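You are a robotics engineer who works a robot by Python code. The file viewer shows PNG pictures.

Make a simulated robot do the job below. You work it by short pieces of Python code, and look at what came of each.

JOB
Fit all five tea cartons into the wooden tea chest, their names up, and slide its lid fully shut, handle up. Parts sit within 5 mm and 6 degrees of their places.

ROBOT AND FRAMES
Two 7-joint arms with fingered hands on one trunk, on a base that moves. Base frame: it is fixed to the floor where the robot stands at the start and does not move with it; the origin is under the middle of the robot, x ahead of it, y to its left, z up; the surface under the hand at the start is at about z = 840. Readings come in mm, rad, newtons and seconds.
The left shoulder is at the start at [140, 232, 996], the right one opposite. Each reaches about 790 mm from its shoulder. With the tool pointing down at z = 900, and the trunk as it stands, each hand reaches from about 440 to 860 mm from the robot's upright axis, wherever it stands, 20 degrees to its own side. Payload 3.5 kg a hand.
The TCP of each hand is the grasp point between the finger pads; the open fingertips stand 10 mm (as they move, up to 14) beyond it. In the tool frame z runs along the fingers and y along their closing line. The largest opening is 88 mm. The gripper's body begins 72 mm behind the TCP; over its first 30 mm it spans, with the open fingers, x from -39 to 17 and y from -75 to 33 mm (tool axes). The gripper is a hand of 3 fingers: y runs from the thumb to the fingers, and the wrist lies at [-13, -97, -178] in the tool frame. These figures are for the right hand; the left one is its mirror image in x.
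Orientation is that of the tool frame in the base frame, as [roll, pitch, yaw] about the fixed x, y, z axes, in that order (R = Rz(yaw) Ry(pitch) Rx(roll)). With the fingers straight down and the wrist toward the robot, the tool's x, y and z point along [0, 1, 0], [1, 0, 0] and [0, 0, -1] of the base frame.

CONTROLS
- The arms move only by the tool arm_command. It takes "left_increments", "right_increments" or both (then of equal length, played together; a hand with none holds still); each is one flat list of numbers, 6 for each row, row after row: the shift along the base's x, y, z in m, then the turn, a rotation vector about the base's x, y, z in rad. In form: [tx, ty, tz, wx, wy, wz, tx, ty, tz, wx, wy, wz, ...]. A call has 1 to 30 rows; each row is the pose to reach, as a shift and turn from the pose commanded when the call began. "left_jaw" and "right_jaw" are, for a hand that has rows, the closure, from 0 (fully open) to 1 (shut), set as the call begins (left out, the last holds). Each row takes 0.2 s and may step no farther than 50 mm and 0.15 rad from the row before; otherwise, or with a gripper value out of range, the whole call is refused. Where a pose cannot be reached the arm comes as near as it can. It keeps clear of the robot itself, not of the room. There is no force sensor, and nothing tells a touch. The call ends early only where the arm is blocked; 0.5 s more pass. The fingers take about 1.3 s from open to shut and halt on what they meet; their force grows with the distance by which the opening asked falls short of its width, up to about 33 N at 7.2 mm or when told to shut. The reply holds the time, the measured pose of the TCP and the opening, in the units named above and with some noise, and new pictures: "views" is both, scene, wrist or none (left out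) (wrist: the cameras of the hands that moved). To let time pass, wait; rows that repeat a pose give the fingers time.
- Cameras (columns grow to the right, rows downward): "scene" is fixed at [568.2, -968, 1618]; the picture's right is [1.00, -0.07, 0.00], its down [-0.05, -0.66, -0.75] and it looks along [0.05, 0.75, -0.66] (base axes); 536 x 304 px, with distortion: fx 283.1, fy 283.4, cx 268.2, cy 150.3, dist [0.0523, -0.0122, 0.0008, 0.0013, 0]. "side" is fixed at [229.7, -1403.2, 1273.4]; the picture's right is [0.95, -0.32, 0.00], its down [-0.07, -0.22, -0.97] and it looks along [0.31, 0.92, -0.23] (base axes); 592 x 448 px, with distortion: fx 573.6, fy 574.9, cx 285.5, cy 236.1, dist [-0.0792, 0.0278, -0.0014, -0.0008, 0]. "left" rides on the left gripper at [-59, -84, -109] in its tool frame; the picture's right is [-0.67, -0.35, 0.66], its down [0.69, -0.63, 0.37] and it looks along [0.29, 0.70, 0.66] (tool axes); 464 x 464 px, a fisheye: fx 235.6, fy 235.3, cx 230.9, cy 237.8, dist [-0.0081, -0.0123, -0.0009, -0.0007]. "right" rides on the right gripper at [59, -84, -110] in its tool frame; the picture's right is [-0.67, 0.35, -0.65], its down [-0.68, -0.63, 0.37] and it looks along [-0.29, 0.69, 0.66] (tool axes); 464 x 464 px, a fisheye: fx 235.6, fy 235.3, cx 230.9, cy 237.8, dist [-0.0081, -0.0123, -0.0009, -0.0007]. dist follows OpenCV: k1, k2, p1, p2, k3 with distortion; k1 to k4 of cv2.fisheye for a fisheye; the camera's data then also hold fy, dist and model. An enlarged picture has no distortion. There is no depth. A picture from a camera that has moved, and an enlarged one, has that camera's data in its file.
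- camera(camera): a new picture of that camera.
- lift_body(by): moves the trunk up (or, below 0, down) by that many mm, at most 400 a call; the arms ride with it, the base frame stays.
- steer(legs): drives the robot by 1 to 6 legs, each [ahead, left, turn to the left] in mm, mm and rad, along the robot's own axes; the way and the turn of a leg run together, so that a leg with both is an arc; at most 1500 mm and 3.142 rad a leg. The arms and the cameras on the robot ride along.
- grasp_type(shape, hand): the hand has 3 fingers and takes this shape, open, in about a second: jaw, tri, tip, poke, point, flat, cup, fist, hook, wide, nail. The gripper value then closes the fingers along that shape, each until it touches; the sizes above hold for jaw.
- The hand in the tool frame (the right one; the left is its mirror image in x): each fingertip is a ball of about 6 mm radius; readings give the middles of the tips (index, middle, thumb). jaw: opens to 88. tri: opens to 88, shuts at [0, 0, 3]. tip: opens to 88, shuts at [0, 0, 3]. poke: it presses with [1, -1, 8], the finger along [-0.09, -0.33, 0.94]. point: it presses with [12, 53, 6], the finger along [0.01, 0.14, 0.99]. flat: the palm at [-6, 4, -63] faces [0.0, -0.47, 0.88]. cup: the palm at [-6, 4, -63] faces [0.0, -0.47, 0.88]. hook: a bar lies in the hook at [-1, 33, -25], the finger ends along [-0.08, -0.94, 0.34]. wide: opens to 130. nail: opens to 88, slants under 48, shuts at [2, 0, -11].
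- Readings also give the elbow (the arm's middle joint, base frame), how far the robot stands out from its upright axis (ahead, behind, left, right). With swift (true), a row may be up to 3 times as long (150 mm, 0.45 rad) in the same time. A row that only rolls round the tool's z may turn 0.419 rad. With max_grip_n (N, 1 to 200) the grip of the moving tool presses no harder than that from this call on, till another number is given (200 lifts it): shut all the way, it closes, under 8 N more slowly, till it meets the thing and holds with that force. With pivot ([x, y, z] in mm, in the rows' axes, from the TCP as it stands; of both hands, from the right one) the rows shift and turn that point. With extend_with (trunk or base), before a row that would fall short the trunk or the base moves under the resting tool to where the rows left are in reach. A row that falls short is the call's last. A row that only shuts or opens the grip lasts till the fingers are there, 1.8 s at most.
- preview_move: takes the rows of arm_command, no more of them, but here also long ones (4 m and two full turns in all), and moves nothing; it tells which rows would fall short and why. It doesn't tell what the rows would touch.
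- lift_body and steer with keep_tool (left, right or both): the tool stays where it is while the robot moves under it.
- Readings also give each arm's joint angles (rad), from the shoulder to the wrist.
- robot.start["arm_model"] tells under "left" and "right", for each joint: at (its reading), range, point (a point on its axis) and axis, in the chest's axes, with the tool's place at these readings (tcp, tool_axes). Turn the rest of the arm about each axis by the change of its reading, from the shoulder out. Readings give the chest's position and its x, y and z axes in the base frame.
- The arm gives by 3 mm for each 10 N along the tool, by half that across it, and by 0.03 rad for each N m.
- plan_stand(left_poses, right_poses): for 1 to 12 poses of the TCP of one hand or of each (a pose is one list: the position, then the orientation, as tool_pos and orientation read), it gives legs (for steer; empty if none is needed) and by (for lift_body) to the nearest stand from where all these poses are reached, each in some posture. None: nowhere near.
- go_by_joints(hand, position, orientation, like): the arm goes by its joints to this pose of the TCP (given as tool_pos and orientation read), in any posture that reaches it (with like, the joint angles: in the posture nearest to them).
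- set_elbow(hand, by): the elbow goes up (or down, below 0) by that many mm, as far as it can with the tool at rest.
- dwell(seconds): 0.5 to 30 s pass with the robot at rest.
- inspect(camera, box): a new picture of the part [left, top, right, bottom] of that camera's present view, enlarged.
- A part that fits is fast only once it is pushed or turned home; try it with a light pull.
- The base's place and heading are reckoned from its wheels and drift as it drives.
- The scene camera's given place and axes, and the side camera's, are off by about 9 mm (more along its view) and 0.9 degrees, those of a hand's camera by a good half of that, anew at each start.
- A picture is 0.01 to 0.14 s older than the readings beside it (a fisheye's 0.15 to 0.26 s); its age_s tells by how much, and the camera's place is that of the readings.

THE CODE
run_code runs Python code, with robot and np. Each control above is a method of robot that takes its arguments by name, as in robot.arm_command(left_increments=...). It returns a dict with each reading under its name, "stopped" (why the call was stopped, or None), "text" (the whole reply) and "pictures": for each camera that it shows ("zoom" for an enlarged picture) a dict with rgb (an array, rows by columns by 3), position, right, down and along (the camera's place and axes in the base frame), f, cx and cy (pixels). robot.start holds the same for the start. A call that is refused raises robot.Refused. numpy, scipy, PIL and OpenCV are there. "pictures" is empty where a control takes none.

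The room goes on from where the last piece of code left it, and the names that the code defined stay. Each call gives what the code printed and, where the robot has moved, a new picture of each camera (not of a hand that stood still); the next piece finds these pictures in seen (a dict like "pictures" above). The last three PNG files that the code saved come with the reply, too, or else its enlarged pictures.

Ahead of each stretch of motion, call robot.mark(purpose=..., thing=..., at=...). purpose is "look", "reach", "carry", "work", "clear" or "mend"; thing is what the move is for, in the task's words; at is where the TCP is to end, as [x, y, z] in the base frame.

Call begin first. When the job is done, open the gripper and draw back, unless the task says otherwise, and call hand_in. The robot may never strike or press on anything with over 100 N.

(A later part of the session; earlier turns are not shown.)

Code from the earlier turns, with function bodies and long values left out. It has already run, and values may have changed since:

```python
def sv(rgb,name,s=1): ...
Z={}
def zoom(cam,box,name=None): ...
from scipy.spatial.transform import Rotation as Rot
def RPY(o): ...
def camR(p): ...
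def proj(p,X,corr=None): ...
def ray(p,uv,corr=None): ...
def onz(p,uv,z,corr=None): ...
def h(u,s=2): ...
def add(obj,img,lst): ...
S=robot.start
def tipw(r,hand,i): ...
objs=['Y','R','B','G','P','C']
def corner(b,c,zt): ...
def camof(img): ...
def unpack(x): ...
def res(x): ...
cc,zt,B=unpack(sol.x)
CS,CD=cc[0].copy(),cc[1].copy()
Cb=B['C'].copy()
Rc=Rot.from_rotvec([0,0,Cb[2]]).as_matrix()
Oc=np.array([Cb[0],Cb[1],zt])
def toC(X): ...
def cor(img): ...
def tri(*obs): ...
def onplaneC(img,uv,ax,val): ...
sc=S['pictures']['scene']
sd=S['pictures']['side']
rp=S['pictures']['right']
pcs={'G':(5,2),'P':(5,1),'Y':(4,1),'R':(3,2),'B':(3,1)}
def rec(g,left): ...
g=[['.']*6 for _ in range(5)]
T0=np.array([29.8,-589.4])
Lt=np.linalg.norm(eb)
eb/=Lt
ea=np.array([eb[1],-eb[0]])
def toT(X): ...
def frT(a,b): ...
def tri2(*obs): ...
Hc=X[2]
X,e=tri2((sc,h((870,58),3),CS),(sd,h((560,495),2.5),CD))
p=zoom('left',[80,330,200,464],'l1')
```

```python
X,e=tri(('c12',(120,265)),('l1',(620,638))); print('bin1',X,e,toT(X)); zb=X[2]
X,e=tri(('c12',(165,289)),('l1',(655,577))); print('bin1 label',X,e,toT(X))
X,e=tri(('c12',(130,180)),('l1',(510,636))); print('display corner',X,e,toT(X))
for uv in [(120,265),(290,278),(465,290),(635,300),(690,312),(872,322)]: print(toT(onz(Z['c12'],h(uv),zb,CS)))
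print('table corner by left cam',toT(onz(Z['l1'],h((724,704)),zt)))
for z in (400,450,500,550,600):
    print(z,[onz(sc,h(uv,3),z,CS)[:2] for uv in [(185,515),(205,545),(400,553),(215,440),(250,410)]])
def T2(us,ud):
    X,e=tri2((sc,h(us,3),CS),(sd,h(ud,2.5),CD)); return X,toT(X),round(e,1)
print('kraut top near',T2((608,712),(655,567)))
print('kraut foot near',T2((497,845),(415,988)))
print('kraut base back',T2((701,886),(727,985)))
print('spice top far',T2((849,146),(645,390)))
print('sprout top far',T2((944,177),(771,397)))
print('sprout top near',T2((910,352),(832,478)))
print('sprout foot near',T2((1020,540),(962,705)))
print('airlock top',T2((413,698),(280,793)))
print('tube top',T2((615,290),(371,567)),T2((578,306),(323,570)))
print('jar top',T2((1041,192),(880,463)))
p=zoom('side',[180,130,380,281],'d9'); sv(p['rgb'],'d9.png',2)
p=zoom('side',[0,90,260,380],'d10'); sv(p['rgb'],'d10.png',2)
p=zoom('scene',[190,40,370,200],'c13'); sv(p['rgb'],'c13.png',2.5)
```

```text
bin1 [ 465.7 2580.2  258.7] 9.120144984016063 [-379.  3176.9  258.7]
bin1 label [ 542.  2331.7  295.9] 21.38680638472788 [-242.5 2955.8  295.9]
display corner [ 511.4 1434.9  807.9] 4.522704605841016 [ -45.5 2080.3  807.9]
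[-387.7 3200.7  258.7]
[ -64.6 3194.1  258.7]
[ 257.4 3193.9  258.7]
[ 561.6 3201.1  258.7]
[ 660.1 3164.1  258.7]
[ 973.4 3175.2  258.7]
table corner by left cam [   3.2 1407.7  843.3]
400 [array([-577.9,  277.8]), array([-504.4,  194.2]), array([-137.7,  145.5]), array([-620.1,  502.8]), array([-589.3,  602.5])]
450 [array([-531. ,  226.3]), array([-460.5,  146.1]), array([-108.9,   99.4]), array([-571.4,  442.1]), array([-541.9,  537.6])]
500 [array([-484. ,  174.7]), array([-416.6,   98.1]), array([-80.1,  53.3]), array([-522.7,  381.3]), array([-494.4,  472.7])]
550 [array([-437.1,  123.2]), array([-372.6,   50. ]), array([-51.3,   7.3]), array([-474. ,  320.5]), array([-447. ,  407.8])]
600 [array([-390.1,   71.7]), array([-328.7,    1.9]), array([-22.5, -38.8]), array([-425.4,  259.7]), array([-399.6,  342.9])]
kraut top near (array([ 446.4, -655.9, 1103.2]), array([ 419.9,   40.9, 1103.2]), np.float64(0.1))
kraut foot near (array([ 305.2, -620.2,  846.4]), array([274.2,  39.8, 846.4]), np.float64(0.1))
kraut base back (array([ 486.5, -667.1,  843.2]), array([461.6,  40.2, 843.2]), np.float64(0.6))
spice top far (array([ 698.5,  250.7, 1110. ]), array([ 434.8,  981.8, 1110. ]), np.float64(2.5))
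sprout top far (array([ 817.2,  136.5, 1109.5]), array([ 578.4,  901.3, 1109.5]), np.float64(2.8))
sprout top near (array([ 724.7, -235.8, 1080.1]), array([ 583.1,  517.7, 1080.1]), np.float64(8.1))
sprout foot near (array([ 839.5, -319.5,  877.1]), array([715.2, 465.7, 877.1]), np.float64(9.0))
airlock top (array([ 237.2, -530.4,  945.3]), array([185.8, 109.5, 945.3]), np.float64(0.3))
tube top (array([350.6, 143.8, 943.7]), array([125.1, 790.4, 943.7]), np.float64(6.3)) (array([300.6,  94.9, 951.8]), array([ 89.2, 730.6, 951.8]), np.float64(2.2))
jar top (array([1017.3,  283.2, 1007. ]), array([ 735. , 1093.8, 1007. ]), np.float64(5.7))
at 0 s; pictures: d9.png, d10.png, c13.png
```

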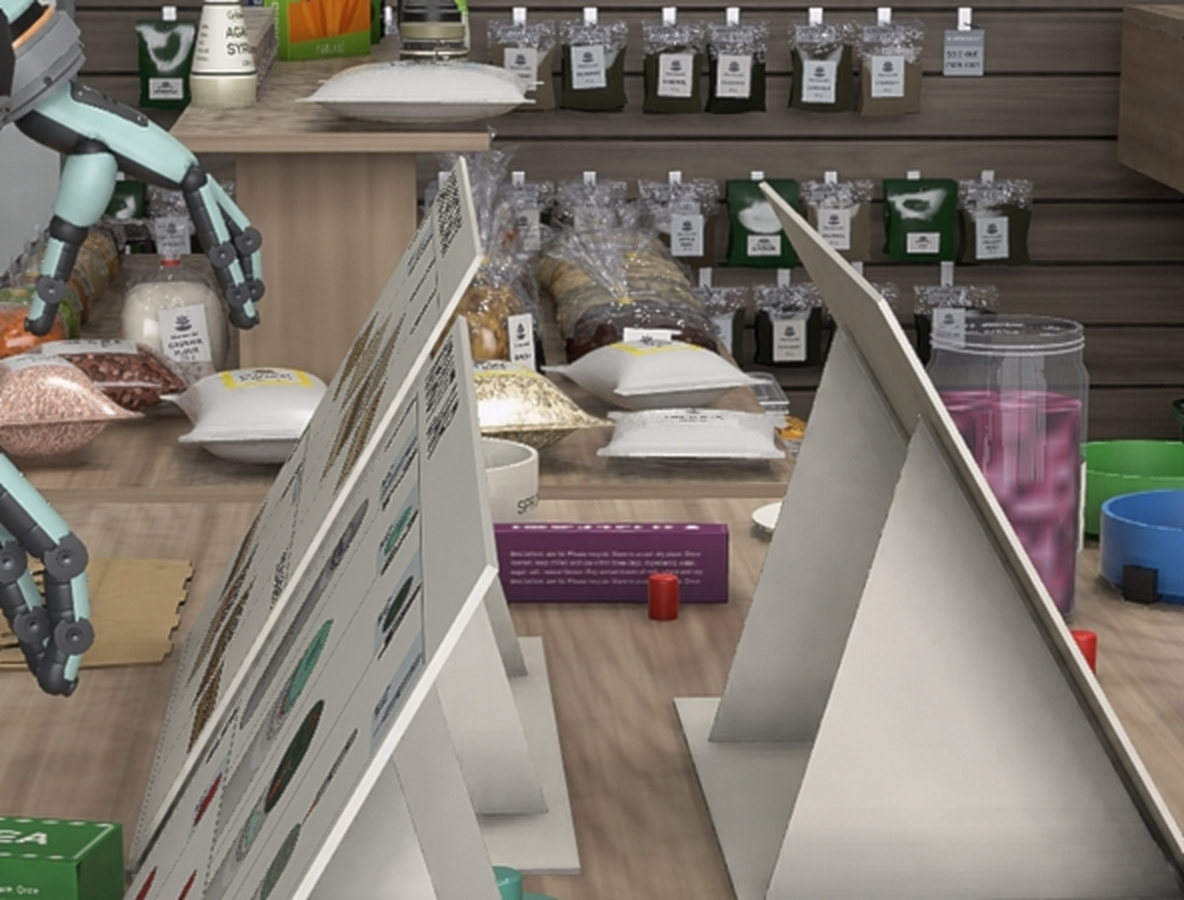

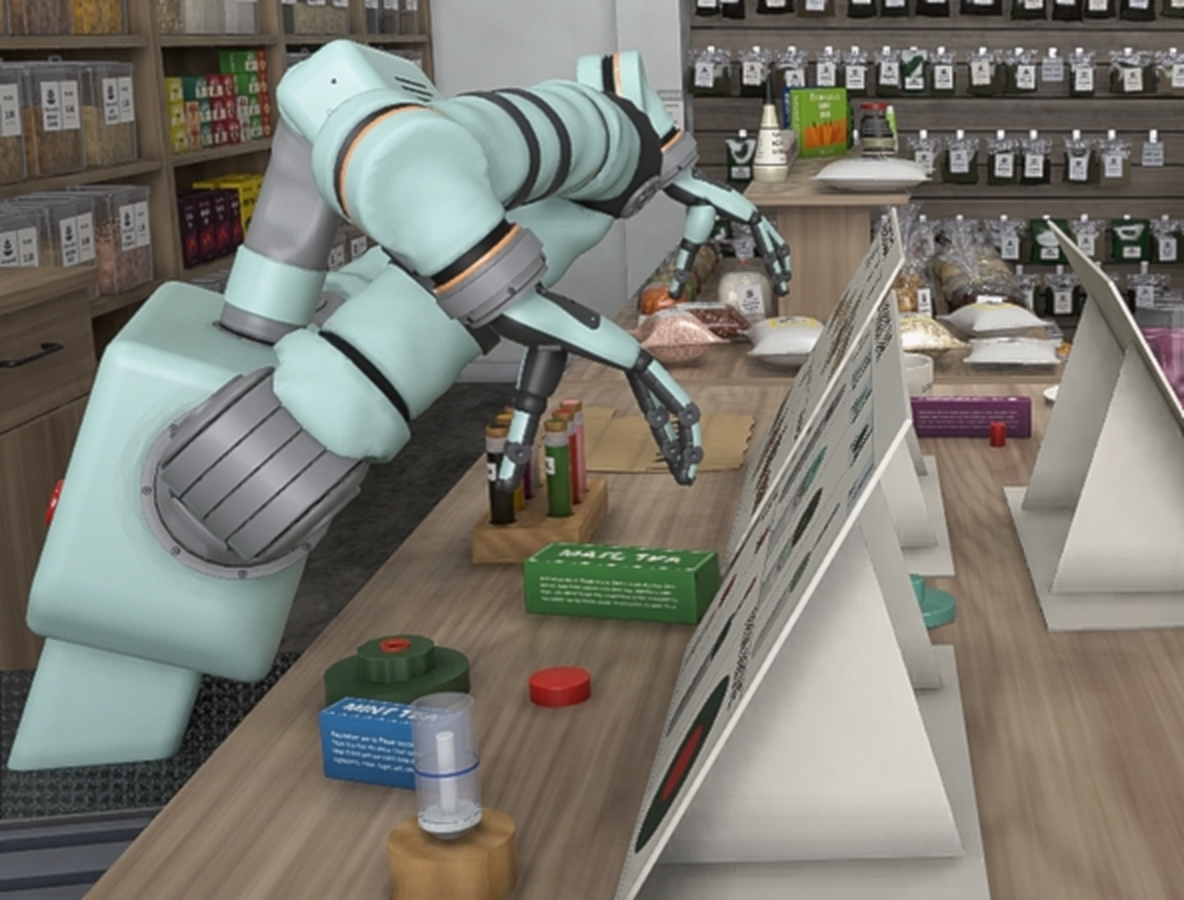

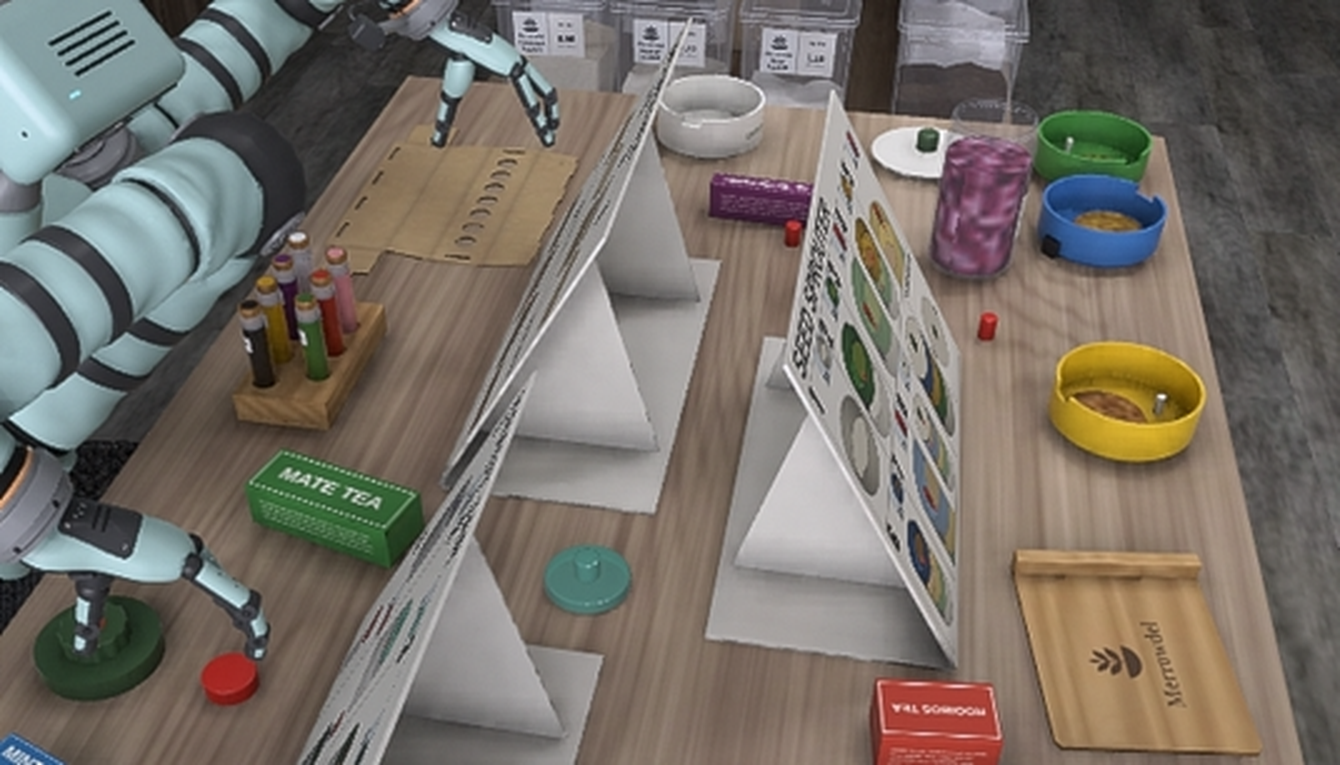

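```python
def TT(*o):
    X,e=tri(*o); return X,toT(X),round(e,1)
print('tapioca',TT(('c12',(668,193)),('d2',(489,255))),TT(('c12',(802,203)),('d2',(868,261))))
print('bag2',TT(('c12',(376,163)),('d9',(179,438))))
print('bag3',TT(('c12',(682,163)),('d2',(522,194))))
for z in (620,640,660,680): print(z,toT(onz(Z['c12'],h((810,222)),z,CS)),toT(onz(Z['d2'],h((800,316)),z,CD)),toT(onz(Z['c12'],h((130,180)),z,CS)),toT(onz(Z['l1'],h((510,636)),z)))
for z in (400,450,500,550,600): print(z,toT(onz(Z['c12'],h((120,265)),z,CS)),toT(onz(Z['c12'],h((635,300)),z,CS)),toT(onz(Z['c12'],h((872,322)),z,CS)),toT(onz(Z['l1'],h((620,638)),z)))
def T3(u1,i2,u2):
    X,e=tri2((Z['c13'],h(u1,2.5),CS),(Z[i2],h(u2),CD)); return X,toT(X),round(e,1)
print('kraut top far',T3((535,373),'d9',(461,317)))
print('spice top near',T3((607,240),'d9',(480,255)))
print('sprout top near',T3((785,369),'d9',(880,300)))
for nm,uv in [('sprout foot near',(956,666)),('sprout base back',(706,637)),('sprout foot far',(958,352)),('spice foot near',(444,487)),('white bowl',(712,155)),('red pin',(793,246)),('jar foot',(972,278)),('plate',(872,150)),('rack',(238,420)),('rack',(328,430)),('yellow bowl',(1125,460))]:
    X=onz(Z['c13'],h(uv,2.5),zt,CS); print(nm,X,toT(X))
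print('red pin',TT(('c6',(603,349)),('d2',(623,503))))
X=onz(Z['d3'],h((505,400)),zt+22,CD);print('red pin 2',X,toT(X), toT(onz(Z['c4'],h((618,35)),zt,CS)))
print('kraut foot far',toT(onz(rp,h((190,447),2.5),zt)),'green lid',toT(onz(Z['c9'],h((305,450)),zt,CS)))
p=zoom('scene',[50,110,190,240],'c14'); sv(p['rgb'],'c14.png',2)
p=zoom('side',[0,280,130,400],'d11'); sv(p['rgb'],'d11.png',2)
```

```text
tapioca (array([1256.2, 1741.4,  663.5]), array([ 597.7, 2565. ,  663.5]), np.float64(1.9)) (array([1436.9, 1697.2,  659.2]), array([ 783.7, 2567.9,  659.2]), np.float64(0.1))
bag2 (array([ 853.7, 1831.1,  686.1]), array([ 185.7, 2550.1,  686.1]), np.float64(2.4))
bag3 (array([1286.9, 1792.2,  685. ]), array([ 614.7, 2621.9,  685. ]), np.float64(1.2))
620 [ 801.7 2608.4  620. ] [ 756.7 2628.9  620. ] [-191.5 2609.3  620. ] [-194.4 2790.   620. ]
640 [ 797.9 2551.1  640. ] [ 745.8 2526.3  640. ] [-175.4 2552.   640. ] [-179.1 2715.7  640. ]
660 [ 794.  2493.9  660. ] [ 735.  2423.7  660. ] [-159.2 2494.8  660. ] [-163.9 2641.5  660. ]
680 [ 790.2 2436.6  680. ] [ 724.2 2321.   680. ] [-143.1 2437.5  680. ] [-148.7 2567.2  680. ]
400 [-283.5 2842.4  400. ] [ 566.8 2842.7  400. ] [ 935.7 2819.5  400. ] [-278.9 2782.4  400. ]
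450 [-246.6 2715.5  450. ] [ 568.7 2715.9  450. ] [ 922.3 2693.6  450. ] [-246.3 2651.5  450. ]
500 [-209.8 2588.7  500. ] [ 570.5 2589.1  500. ] [ 909.  2567.7  500. ] [-213.8 2520.6  500. ]
550 [-172.9 2461.9  550. ] [ 572.3 2462.2  550. ] [ 895.6 2441.8  550. ] [-181.2 2389.7  550. ]
600 [-136.  2335.1  600. ] [ 574.2 2335.4  600. ] [ 882.3 2316.   600. ] [-148.6 2258.7  600. ]
kraut top far (array([ 553. , -258.3, 1105.8]), array([ 422.6,  452.6, 1105.8]), np.float64(0.2))
spice top near (array([ 607.9,  -95.7, 1106. ]), array([ 434.6,  623.7, 1106. ]), np.float64(1.3))
sprout top near (array([ 711.8, -265.8, 1106.3]), array([ 578.1,  485.4, 1106.3]), np.float64(1.0))
sprout foot near [ 859.2 -292.9  843.3] [727.6 496.4 843.3]
sprout base back [ 673.9 -249.6  843.3] [537.3 491.5 843.3]
sprout foot far [964.5 115.2 843.3] [726.4 917.9 843.3]
spice foot near [465.9 -54.4 843.3] [286.8 627.8 843.3]
white bowl [772.3 546.8 843.3] [ 431.4 1287.   843.3]
red pin [835.6 327.6 843.3] [ 548.  1090.8  843.3]
jar foot [1013.4  248.4  843.3] [ 740.  1059.1  843.3]
plate [967.8 544.8 843.3] [ 621.  1334.3  843.3]
rack [272.1  56.  843.3] [ 71.4 685.7 843.3]
rack [357.   34.7 843.3] [158.9 686.5 843.3]
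yellow bowl [1070.5  -60.8  843.3] [873.4 774.4 843.3]
red pin (array([835.2, 331.9, 866.8]), array([ 546.5, 1094.9,  866.8]), np.float64(0.2))
red pin 2 [ 786.7 -482.   865.3] [705.2 295.2 865.3] [704.9 288.3 843.3]
kraut foot far [278.6 455.6 843.3] green lid [ 85.  384.4 843.3]
at 0 s; pictures: c14.png, d11.png
```

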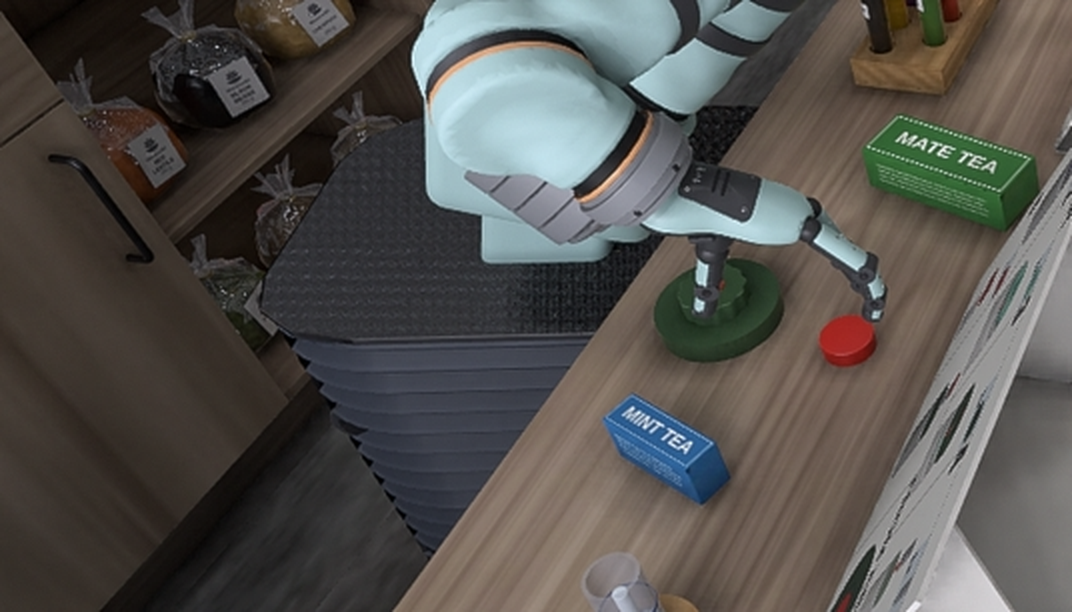

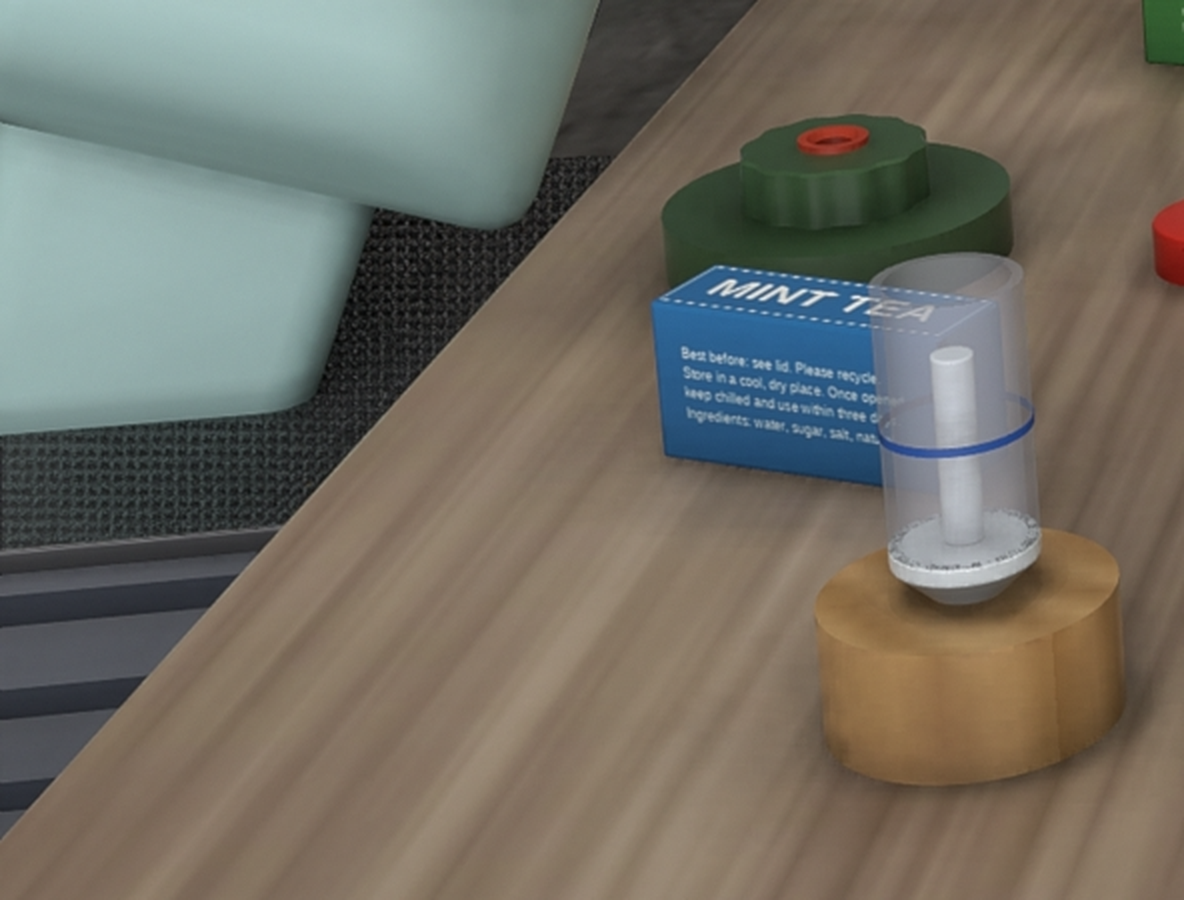

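```python
from scipy.spatial.transform import Slerp
def Rdown(ydeg,tilt=0):
    a=np.radians(ydeg); y=np.array([np.cos(a),np.sin(a),0]); z=np.array([0,0,-1.]); R=np.array([np.cross(y,z),y,z]).T
    return R@Rot.from_rotvec([np.radians(tilt),0,0]).as_matrix()
def eul(R): return list(Rot.from_matrix(R).as_euler('xyz'))
def pose(p,R): return [float(v) for v in list(p)+eul(R)]
last=S
def cur(hand,r=None):
    r=r or last; return np.array(r[hand+'_tool_pos']),RPY(r[hand+'_orientation'])
def inc(p0,R0,p,R): return list((np.array(p)-p0)/1000)+list(Rot.from_matrix(R@R0.T).as_rotvec())
pG=np.r_[B['G'][:2],zt+41-5]; RG=Rdown(np.degrees(B['G'][2])-90)
pB=np.r_[B['B'][:2],zt+41-5]; RB=Rdown(np.degrees(B['B'][2])+90)
up=np.array([0,0,1.])
print(robot.plan_stand(left_poses=[pose(pG,RG),pose(pG+120*up,RG)],right_poses=[pose(pB,RB),pose(pB+120*up,RB)]))
p0,R0=cur('left'); print(robot.preview_move(left_increments=inc(p0,R0,pG+150*up,RG)+inc(p0,R0,pG,RG))['text'])
p0,R0=cur('right'); print(robot.preview_move(right_increments=inc(p0,R0,pB+120*up,RB)+inc(p0,R0,pB,RB))['text'])
```

```text
{'stopped': None, 'text': 'legs: []\nby: 0.0', 'legs': [], 'by': 0.0, 'pictures': {}}
every row is in reach
left fingertips at the last pose, as now bent (base frame): [[349.0, -140.0, 880.0], [361.0, -148.0, 879.0], [402.0, -56.0, 881.0]]
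every row is in reach
right fingertips at the last pose, as now bent (base frame): [[231.0, -336.0, 878.0], [243.0, -343.0, 877.0], [179.0, -420.0, 879.0]]
at 0 s; pictures: scene, side
```

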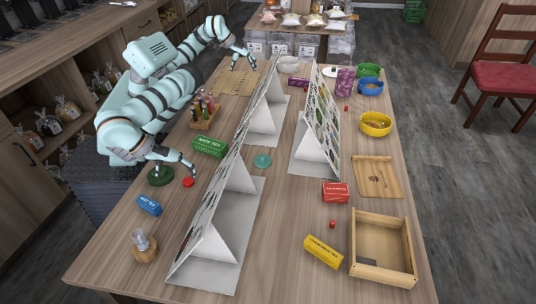

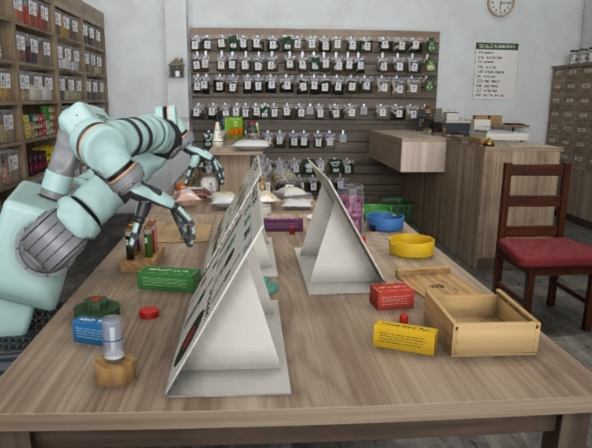

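```python
AM=S['arm_model']
def fk(hand,q,cp,cR):
    m=AM[hand]; R=np.eye(3); t=np.zeros(3); pts=[]; axs=[]
    for i in range(7):
        a=np.array(m['axis'][i]); a=a/np.linalg.norm(a); p=np.array(m['point'][i])
        pts.append(R@p+t); axs.append(R@a)
        Ri=Rot.from_rotvec(a*(q[i]-m['at'][i])).as_matrix()
        t=R@(p-Ri@p)+t; R=R@Ri
    U,_,V=np.linalg.svd(np.array(m['tool_axes']).T)
    return cp+cR@(R@np.array(m['tcp'])+t), cR@R@(U@V), np.array(pts)@cR.T+cp, np.array(axs)@cR.T
def chest(r): return np.array(r['chest position']),np.array(r['chest axes']).T
def ikstep(hand,q,p,R,cp,cR,n=60):
    q=np.array(q,float); rg=np.array(AM[hand]['range'])
    for _ in range(n):
        t,Rt,pts,axs=fk(hand,q,cp,cR)
        e=np.r_[(p-t)/300,Rot.from_matrix(R@Rt.T).as_rotvec()]
        if np.linalg.norm(e)<1e-4: break
        J=np.vstack([np.cross(axs,t-pts).T/300,axs.T])
        W=np.ones(7)
        for k in range(2):
            Jw=J*W; dq=W*(Jw.T@np.linalg.solve(Jw@Jw.T+1e-3*np.eye(6),e))
            bad=((q+dq<rg[:,0]+.03)|(q+dq>rg[:,1]-.03))
            if not bad.any(): break
            W[bad]=0.01
        q=np.clip(q+dq*min(1,0.3/np.abs(dq).max()),rg[:,0]+.02,rg[:,1]-.02)
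    return q,np.linalg.norm(e)
def simpath(hand,q,wps,cp,cR,show=True):
    p0,R0,_,_=fk(hand,q,cp,cR)
    for p,R in wps:
        sl=Slerp([0,1],Rot.from_matrix([R0,R]))
        for s in np.linspace(0,1,13)[1:]: q,e=ikstep(hand,q,p0+(p-p0)*s,sl(s).as_matrix(),cp,cR)
        _,_,pts,_=fk(hand,q,cp,cR)
        if show: print(hand,'q',[round(float(v),2) for v in q],'err %.3f'%e,'elbow T',toT(pts[3]),'wrist T',toT(pts[5]))
        p0,R0=p,R
    return q
cp,cR=chest(S)
for hd in ('left','right'):
    t,R,pts,ax=fk(hd,S[hd+'_joint angles'],cp,cR); print(t,S[hd+'_tool_pos'],pts[3],S[hd+'_elbow'],pts[5],np.linalg.norm(pts[3]-pts[1]),np.linalg.norm(pts[5]-pts[3]))
simpath('left',S['left_joint angles'],[(pG+150*up,RG),(pG,RG)],cp,cR)
simpath('right',S['right_joint angles'],[(pB+120*up,RB),(pB,RB)],cp,cR)
def allik(hand,p,R,cp,cR,N=60,seed=0):
    rg=np.array(AM[hand]['range']); rs=np.random.RandomState(seed); out=[]
    for _ in range(N):
        q,e=ikstep(hand,rs.uniform(rg[:,0],rg[:,1]),p,R,cp,cR,100)
        if e<2e-3: out.append((min((q-rg[:,0]).min(),(rg[:,1]-q).min()),q,fk(hand,q,cp,cR)[2][3]))
    return sorted(out,key=lambda o:-o[0])
for m,q,el in allik('right',pB,RB,cp,cR)[:14]: print(round(m,2),[round(float(v),2) for v in q],toT(el))
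```

```text
[ 517.4  200.3 1045.9] [522.4, 201.2, 1042.3] [ 319.9  451.5 1097.9] [323.5, 454.0, 1098.3] [ 419.9  213.2 1223.4] 302.4579771212739 287.29752244597734
[ 327.  -404.8 1027.1] [332.1, -404.2, 1026.7] [ 360.9 -162.1 1194.9] [362.1, -159.7, 1196.3] [ 229.6 -417.5 1204.7] 302.42988197301446 287.29996858943565
left q [1.96, 0.38, -0.6, 1.63, 2.56, -2.01, 0.39] err 0.000 elbow T [ 196.7  867.4 1023.5] wrist T [ 250.1  653.  1207.1]
left q [1.57, 0.32, -0.69, 1.86, 2.21, -1.95, 0.29] err 0.000 elbow T [180.3 879.6 894.9] wrist T [ 250.1  653.  1057.1]
right q [2.93, 0.48, 1.39, 2.3, -0.2, 2.28, -0.75] err 0.000 elbow T [ 156.7  419.7 1267.8] wrist T [  98.2  153.5 1177.1]
right q [2.71, 0.72, 1.64, 2.49, 0.29, 1.86, -0.83] err 0.000 elbow T [ 222.2  354.1 1221.2] wrist T [  98.2  153.4 1057.1]
0.03 [-1.12, 0.84, 1.55, 2.48, 2.81, -1.54, -0.55] [-183.   104.9 1023.4]
0.03 [-1.1, 0.84, 1.55, 2.48, 2.81, -1.55, -0.53] [-182.3  104.1 1019.7]
0.03 [-1.02, 0.84, 1.54, 2.48, 2.81, -1.62, -0.45] [-178.1   99.9  999.3]
0.03 [-1.12, 0.84, 1.55, 2.48, -1.23, 1.54, 1.69] [-183.   105.  1023.6]
0.03 [-1.12, 0.84, 1.55, 2.48, -1.23, 1.54, 1.69] [-183.   105.  1023.6]
0.03 [-1.12, 0.84, 1.55, 2.48, -1.23, 1.54, 1.69] [-183.   104.9 1023.5]
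0.03 [-1.12, 0.84, 1.55, 2.48, 2.81, -1.54, -0.55] [-183.   105.  1023.7]
0.03 [-1.12, 0.84, 1.55, 2.48, 2.81, -1.54, -0.55] [-183.   105.  1023.8]
0.03 [-1.12, 0.84, 1.55, 2.48, -1.23, 1.53, 1.69] [-183.1  105.1 1024.2]
0.02 [2.94, 0.74, 1.65, 2.49, 0.33, 1.63, -0.57] [ 171.8  342.4 1260.7]
0.02 [2.66, 0.72, 1.63, 2.49, 0.27, 1.92, -0.89] [ 232.2  355.8 1210.9]
0.02 [-1.13, 0.84, 1.55, 2.48, 2.81, -1.53, -0.56] [-183.4  105.5 1026.1]
0.02 [2.95, 0.74, 1.65, 2.49, 0.33, 1.62, -0.57] [ 170.5  342.1 1261.5]
0.02 [2.95, 0.74, 1.65, 2.49, -1.84, -1.62, -2.74] [ 170.5  341.9 1261.4]
at 0 s; pictures: none, as the robot has not moved
```

```python
def simlift(hand,q,cp0,cR0,cp1,cR1):
    p,R,_,_=fk(hand,q,cp0,cR0); sl=Slerp([0,1],Rot.from_matrix([cR0,cR1]))
    for s in np.linspace(0,1,13)[1:]: q,e=ikstep(hand,q,p,R,cp0+(cp1-cp0)*s,sl(s).as_matrix())
    return q
for dz,x,pit in [(150,0,0),(220,0,0),(300,0,0),(220,80,21)]:
    cp1=np.array([x,0,988+dz]); cR1=Rot.from_euler('y',pit,degrees=True).as_matrix(); print(dz,x,pit)
    q=simlift('left',S['left_joint angles'],cp,cR,cp1,cR1); simpath('left',q,[(pG+130*up,RG),(pG,RG)],cp1,cR1)
    q=simlift('right',S['right_joint angles'],cp,cR,cp1,cR1); simpath('right',q,[(pB+120*up,RB),(pB,RB)],cp1,cR1)
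```

```text
150 0 0
left q [1.35, 0.35, -0.93, 1.54, 2.27, -1.65, -0.19] err 0.000 elbow T [ 103.1  886.1 1105.8] wrist T [ 250.   653.  1187.1]
left q [1.1, 0.27, -1.02, 1.49, 2.01, -1.54, -0.38] err 0.000 elbow T [  78.   880.4 1022.1] wrist T [ 250.1  653.  1057.1]
right q [2.13, 0.49, 2.05, 2.43, 0.58, 1.99, -0.76] err 0.000 elbow T [ 185.1  381.3 1329. ] wrist T [  98.2  153.5 1177.1]
right q [1.77, 0.55, 2.41, 2.36, 0.97, 1.93, -0.93] err 0.000 elbow T [ 230.   346.2 1224.5] wrist T [  98.2  153.5 1057.1]
220 0 0
left q [1.28, 0.36, -1.07, 1.54, 2.17, -1.48, -0.33] err 0.000 elbow T [  95.6  892.2 1149.3] wrist T [ 250.   653.  1187.1]
left q [1.04, 0.25, -1.15, 1.38, 1.95, -1.36, -0.57] err 0.000 elbow T [  69.3  875.7 1072.8] wrist T [ 250.1  653.  1057.1]
right q [2.05, 0.65, 2.31, 2.41, 0.88, 1.7, -0.73] err 0.000 elbow T [ 197.9  331.9 1379. ] wrist T [  98.2  153.5 1177.1]
right q [1.49, 0.4, 2.52, 2.25, 1.1, 2.16, -1.04] err 0.000 elbow T [ 235.5  365.4 1194.1] wrist T [  98.2  153.5 1057.1]
300 0 0
left q [1.22, 0.34, -1.25, 1.47, 2.09, -1.27, -0.53] err 0.000 elbow T [  89.4  890.4 1207. ] wrist T [ 250.   653.  1187.1]
left q [1.01, 0.19, -1.3, 1.17, 1.96, -1.17, -0.82] err 0.000 elbow T [  62.8  856.6 1134.7] wrist T [ 250.   653.  1057.1]
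right q [1.75, 0.64, 2.54, 2.32, 1.09, 1.76, -0.88] err 0.000 elbow T [ 229.1  319.7 1371.4] wrist T [  98.2  153.5 1177.1]
right q [1.21, 0.19, 2.53, 2.06, 1.29, 2.36, -1.03] err 0.000 elbow T [ 204.7  393.9 1172.9] wrist T [  98.2  153.5 1057.1]
220 80 21
left q [1.58, 0.49, -1.04, 1.88, 2.03, -1.46, -0.03] err 0.000 elbow T [ 171.   921.6 1122.9] wrist T [ 250.1  653.  1187.1]
left q [1.31, 0.41, -1.13, 1.75, 1.76, -1.36, -0.26] err 0.000 elbow T [ 133.3  914.9 1039.5] wrist T [ 250.1  653.  1057.1]
right q [2.95, 1.11, 1.88, 2.48, 0.72, 1.15, -0.58] err 0.000 elbow T [ 173.8  238.2 1441. ] wrist T [  98.2  153.5 1177.1]
right q [2.8, 1.61, 2.2, 2.3, 1.02, 0.73, -0.67] err 0.000 elbow T [ 152.8  132.9 1338.4] wrist T [  98.2  153.5 1057.1]
at 0 s; pictures: none, as the robot has not moved
```

```python
TY=np.arctan2(ea[1],ea[0])
def stand(a,b,hd,z=1208,x=0,pit=0):
    Rz=Rot.from_rotvec([0,0,TY+np.radians(hd)]).as_matrix()
    return np.r_[frT(a,b),z]+Rz@np.array([x,0,0]), Rz@Rot.from_euler('y',pit,degrees=True).as_matrix()
def fq(q): return [round(float(v),2) for v in q]
def showik(hand,p,R,cp,cR,n=6):
    for m,q,el in allik(hand,p,R,cp,cR,N=40)[:n]: print('  ',hand,round(m,2),fq(q),toT(el))
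cp1,cR1=stand(-340,500,0)
q=simpath('right',S['right_joint angles'],[(pB+200*up,RB),(pB+100*up,RB),(pB,RB)],cp1,cR1); qr=q
ql=simpath('left',S['left_joint angles'],[(pG+200*up,RG),(pG+100*up,RG),(pG,RG)],cp1,cR1)
showik('right',pB,RB,cp1,cR1)
cp2,cR2=stand(1330,280,180)
def frC(p): return Oc+Rc@np.array(p,float)
cy=np.degrees(Cb[2])
def rel(p,R,c0,R0,c1,R1): return c1+R1@R0.T@(p-c0),R1@R0.T@R
print('far side')
qr=simpath('right',qr,[(pB+220*up,RB)],cp1,cR1); ql=simpath('left',ql,[(pG+220*up,RG)],cp1,cR1)
simpath('left',ql,[(frC([25,-14,140]),Rdown(cy+180)),(frC([25,-14,42]),Rdown(cy+180))],cp2,cR2)
pR=np.r_[B['R'][:2],zt+36]; pY=np.r_[B['Y'][:2],zt+36]; pP=np.r_[B['P'][:2],zt+36]
qq=simpath('right',qr,[(frC([-28,42,140]),Rdown(cy-90)),(frC([-28,42,42]),Rdown(cy-90)),(frC([-28,42,140]),Rdown(cy-90)),(pR+100*up,Rdown(-7.5+180)),(pR,Rdown(-7.5+180)),(frC([-42,-14,140]),Rdown(cy-90))],cp2,cR2)
showik('right',frC([-28,42,42]),Rdown(cy-90),cp2,cR2)
```

```text
right q [2.05, -0.14, 2.23, 1.84, 0.9, 2.33, -0.13] err 0.000 elbow T [ -29.   404.7 1314.1] wrist T [  98.2  153.5 1257.1]
right q [1.81, -0.21, 2.24, 1.82, 1.18, 2.24, -0.14] err 0.000 elbow T [ -15.9  403.5 1240.9] wrist T [  98.2  153.5 1157.1]
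right q [1.57, -0.25, 2.24, 1.69, 1.46, 2.11, -0.08] err 0.000 elbow T [ -16.3  391.9 1169.4] wrist T [  98.2  153.5 1057.1]
left q [1.31, 0.5, -0.73, 1.0, 2.38, -1.96, -0.46] err 0.000 elbow T [   9.3  791.3 1183.4] wrist T [ 250.1  653.  1257.1]
left q [1.15, 0.43, -0.73, 0.97, 2.19, -1.82, -0.65] err 0.000 elbow T [  -2.5  786.8 1128.3] wrist T [ 250.1  653.  1157.1]
left q [1.05, 0.31, -0.73, 0.75, 2.04, -1.68, -0.92] err 0.000 elbow T [ -14.2  760.8 1090.2] wrist T [ 250.   653.  1057.1]
   right 0.84 [0.37, 0.75, -0.27, 1.67, 1.8, -1.62, -0.35] [-172.3   67.9 1011.6]
   right 0.83 [0.62, 1.11, -0.82, 1.69, 1.96, -1.08, -0.5] [-148.1   15.2 1109.5]
   right 0.82 [0.72, 1.17, -1.0, 1.69, -1.63, 0.95, 2.08] [-139.    11.3 1135. ]
   right 0.82 [0.79, 1.2, -1.1, 1.69, -1.56, 0.89, 2.08] [-133.9   10.6 1148.1]
   right 0.82 [1.03, 1.25, -1.45, 1.7, -1.29, 0.69, 2.04] [-115.    15.  1191.1]
   right 0.76 [0.34, 0.39, 0.09, 1.67, 1.71, -2.11, -0.27] [-171.2  150.   957.3]
far side
right q [2.09, -0.13, 2.22, 1.83, 0.85, 2.35, -0.12] err 0.000 elbow T [ -32.9  404.3 1326.6] wrist T [  98.2  153.5 1277.1]
left q [1.35, 0.51, -0.72, 0.99, 2.41, -1.99, -0.43] err 0.000 elbow T [  11.   789.7 1195.2] wrist T [ 250.1  653.  1277.1]
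left q [1.12, 0.68, -1.12, 1.99, 1.3, -1.92, 2.02] err 0.000 elbow T [1010.1  -74.1 1137.8] wrist T [ 953.   206.5 1161.1]
left q [0.96, 0.61, -1.23, 1.87, 0.98, -1.7, 1.93] err 0.000 elbow T [1030.6  -69.3 1083.5] wrist T [ 953.   206.5 1063.1]
right q [2.0, -0.38, 2.55, 1.21, 1.34, 1.76, 0.56] err 0.040 elbow T [1045.   319.6 1260.3] wrist T [ 782.7  383.  1161.9]
right q [1.77, -0.38, 2.55, 1.07, 1.47, 1.54, 0.59] err 0.031 elbow T [1031.2  337.  1203.9] wrist T [ 785.3  381.3 1062.1]
right q [2.0, -0.38, 2.55, 1.21, 1.34, 1.76, 0.56] err 0.040 elbow T [1045.   319.6 1260.3] wrist T [ 782.7  383.  1161.9]
right q [2.0, -0.38, 2.51, 1.41, 1.73, 0.86, 1.87] err 0.000 elbow T [1044.8  320.  1261.5] wrist T [ 804.3  437.3 1157.2]
right q [1.77, -0.38, 2.5, 1.26, 1.95, 0.7, 1.8] err 0.000 elbow T [1030.5  338.  1203.7] wrist T [ 804.2  437.3 1057.2]
right q [1.95, -0.38, 2.55, 0.95, 1.37, 1.62, 0.83] err 0.038 elbow T [1040.7  323.4 1247.9] wrist T [ 766.7  324.5 1161.8]
   right 0.91 [1.37, 0.51, -1.63, 1.15, -1.14, 0.82, 1.93] [ 980.5  565.9 1176.3]
   right 0.9 [1.27, 0.5, -1.45, 1.15, -1.39, 0.92, 1.98] [ 986.7  572.8 1151.7]
   right 0.89 [1.19, 0.49, -1.29, 1.15, -1.59, 1.03, 1.99] [ 993.3  574.9 1129.6]
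   right 0.84 [1.08, 0.44, -1.08, 1.14, 1.96, -1.18, -0.53] [1003.8  571.8 1100.4]
   right 0.79 [1.01, 0.39, -0.92, 1.14, 1.85, -1.31, -0.49] [1012.7  564.8 1078.9]
   right 0.77 [1.46, 0.49, -1.79, 1.15, -0.9, 0.73, 1.85] [ 976.4  556.1 1197.1]
at 0 s; pictures: none, as the robot has not moved
```

```python
def show(r,keys=('left','right')):
    print('t',r.get('clock'),'stopped',r['stopped'],'base',r.get('robot x, y, heading'),'chest',r.get('chest position'),np.array(r.get('chest axes'))[0].round(3).tolist(),'out',r.get('stands out'),r.get('trunk travel left (down, up)'))
    for hd in keys:
        print(' ',hd,r[hd+'_tool_pos'],r[hd+'_orientation'],'w',r[hd+'_grip_width'],'q',fq(r[hd+'_joint angles']),'elbowT',toT(r[hd+'_elbow']))
robot.mark(purpose='reach',thing='mint and mate tea cartons',at=[float(v) for v in pB])
last=robot.lift_body(by=200); print(last['text']); 
```

```text
clock: 3.0
left_tool_pos: [524.8, 200.6, 1240.7]
left_orientation: [-3.141, 0.004, 1.572]
left_grip_width: 87.6
left_shape: jaw
left_fingertips: [[-5.3, 48.4, 1.8], [9.7, 50.1, 3.4], [-0.9, -49.8, 1.2]]
left_joint angles: [1.812, 1.23, -1.148, 1.772, 1.991, -1.777, 1.522]
left_elbow: [256.7, 428.8, 1335.5]
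right_tool_pos: [332.4, -403.4, 1225.2]
right_orientation: [-3.137, 0.002, 1.569]
right_grip_width: 87.5
right_shape: jaw
right_fingertips: [[4.7, 49.2, 1.6], [-8.7, 49.7, 3.2], [-0.2, -50.5, 0.3]]
right_joint angles: [2.08, 0.08, 1.47, 2.234, 0.607, 2.548, 0.305]
right_elbow: [324.9, -151.5, 1341.7]
trunk travel left (down, up): [-284.0, 171.0]
robot x, y, heading: [-2.3, -2.2, -0.001]
stands out: [588.0, 230.0, 496.0, 470.0]
chest position: [-2.3, 0.4, 1206.5]
chest axes: [[0.9966, 0.0, -0.0825], [0.0, 1.0, -0.0005], [0.0825, 0.0005, 0.9966]]
at 3 s; pictures: scene, right, left, side
```

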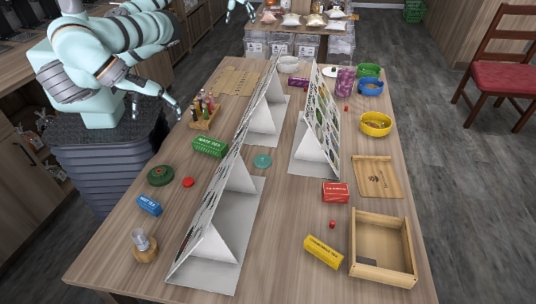

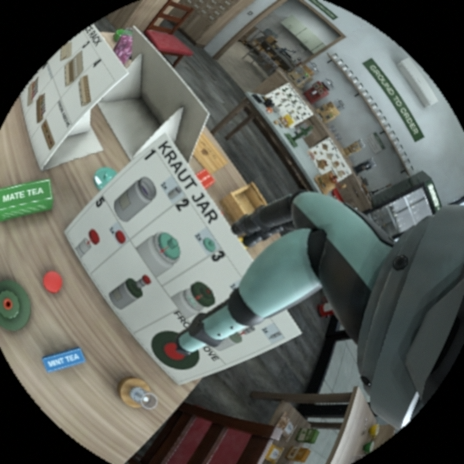

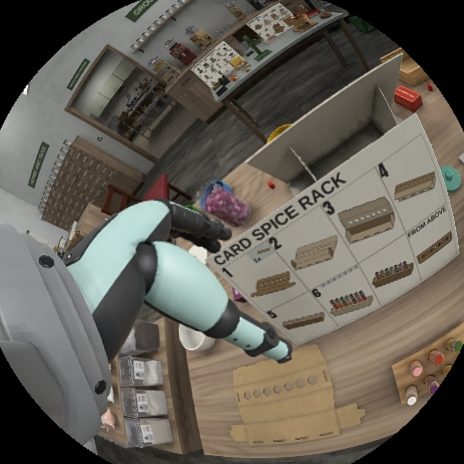

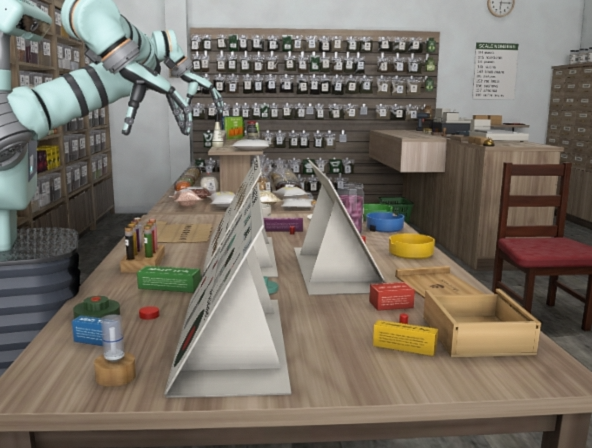

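```python
H1={k:v for k,v in seen.items()}; r1=last
for uv in [(214,134),(262,136),(322,315),(160,72)]: print('R floor',toT(onz(H1['right'],uv,0)))
for uv in [(262,135),(345,68),(275,100)]: print('L floor',toT(onz(H1['left'],uv,0)))
sv(H1['right']['rgb'],'a.png',2.5); sv(H1['left']['rgb'],'b.png',2.5)
p=zoom('scene',[20,70,200,220],'c15'); sv(p['rgb'],'c15.png',2)
cp,cR=chest(last)
simpath('left',last['left_joint angles'],[(pG+150*up,RG),(pG,RG)],cp,cR)
for dz in (200,0): print(dz); showik('right',pB+dz*up,RB,cp,cR,8)
```

```text
R floor [2403.4 1112.8    0. ]
R floor [3559.  969.    0.]
R floor [ 2231.4 -1360.4     0. ]
R floor [2290.9 2231.     0. ]
L floor [2408.1 1063.7    0. ]
L floor [2561.6 -211.5    0. ]
L floor [2878.1  690.7    0. ]
left q [1.38, 0.38, -1.01, 1.54, 2.2, -1.55, -0.28] err 0.000 elbow T [  97.3  889.9 1152. ] wrist T [ 250.   653.  1207.1]
left q [1.1, 0.26, -1.09, 1.38, 1.93, -1.41, -0.55] err 0.000 elbow T [  66.1  873.6 1063.2] wrist T [ 250.1  653.  1057.1]
200
   right 0.14 [-0.82, 1.16, 1.13, 2.38, 2.54, -1.63, -0.18] [-151.5   41.8 1169.4]
   right 0.12 [-0.42, 0.99, 1.03, 2.39, 2.67, -2.1, 0.2] [-108.9   62.4 1080.1]
   right 0.11 [2.85, 0.83, 2.13, 2.4, 0.58, 1.2, -0.04] [  47.7  286.4 1506.8]
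   right 0.11 [2.82, 0.81, 2.12, 2.4, 0.59, 1.23, -0.08] [  54.2  292.  1505. ]
   right 0.1 [2.53, 0.64, 2.08, 2.41, 0.62, 1.59, -0.41] [ 121.8  347.6 1467.6]
   right 0.1 [2.87, 0.83, 2.13, 2.4, 0.58, 1.18, -0.03] [  44.5  283.6 1507.6]
   right 0.1 [2.87, 0.84, 2.13, 2.4, 0.58, 1.18, -0.02] [  43.4  282.6 1507.9]
   right 0.09 [1.97, 0.38, 1.88, 2.43, -0.86, -2.55, -2.3] [ 214.2  407.8 1323.4]
0
   right 0.28 [-0.81, 1.14, 0.36, 2.23, 1.93, -1.03, -0.71] [-154.8   47.4 1142.4]
   right 0.27 [-0.64, 0.81, 0.46, 2.24, -2.07, 1.49, 1.73] [-182.1   90.5 1054.8]
   right 0.26 [-0.56, 0.66, 0.52, 2.25, 1.95, -1.72, -0.48] [-184.1  120.9 1015. ]
   right 0.26 [-0.5, 0.56, 0.56, 2.25, 1.98, -1.87, -0.43] [-181.5  141.6  992.8]
   right 0.24 [1.34, 2.06, -2.3, 2.27, -0.51, 0.28, 1.18] [ -26.3   59.7 1298.5]
   right 0.24 [1.32, 2.06, -2.29, 2.27, -0.49, 0.27, 1.17] [ -25.6   59.9 1298.9]
   right 0.24 [-0.16, 2.06, -0.86, 2.27, -2.52, -0.29, -2.64] [  14.3   78.5 1321.5]
   right 0.22 [-0.93, 1.36, 0.34, 2.22, -1.53, 0.74, 1.9] [-121.6   35.5 1199.7]
at 3 s; pictures: a.png, b.png, c15.png
```

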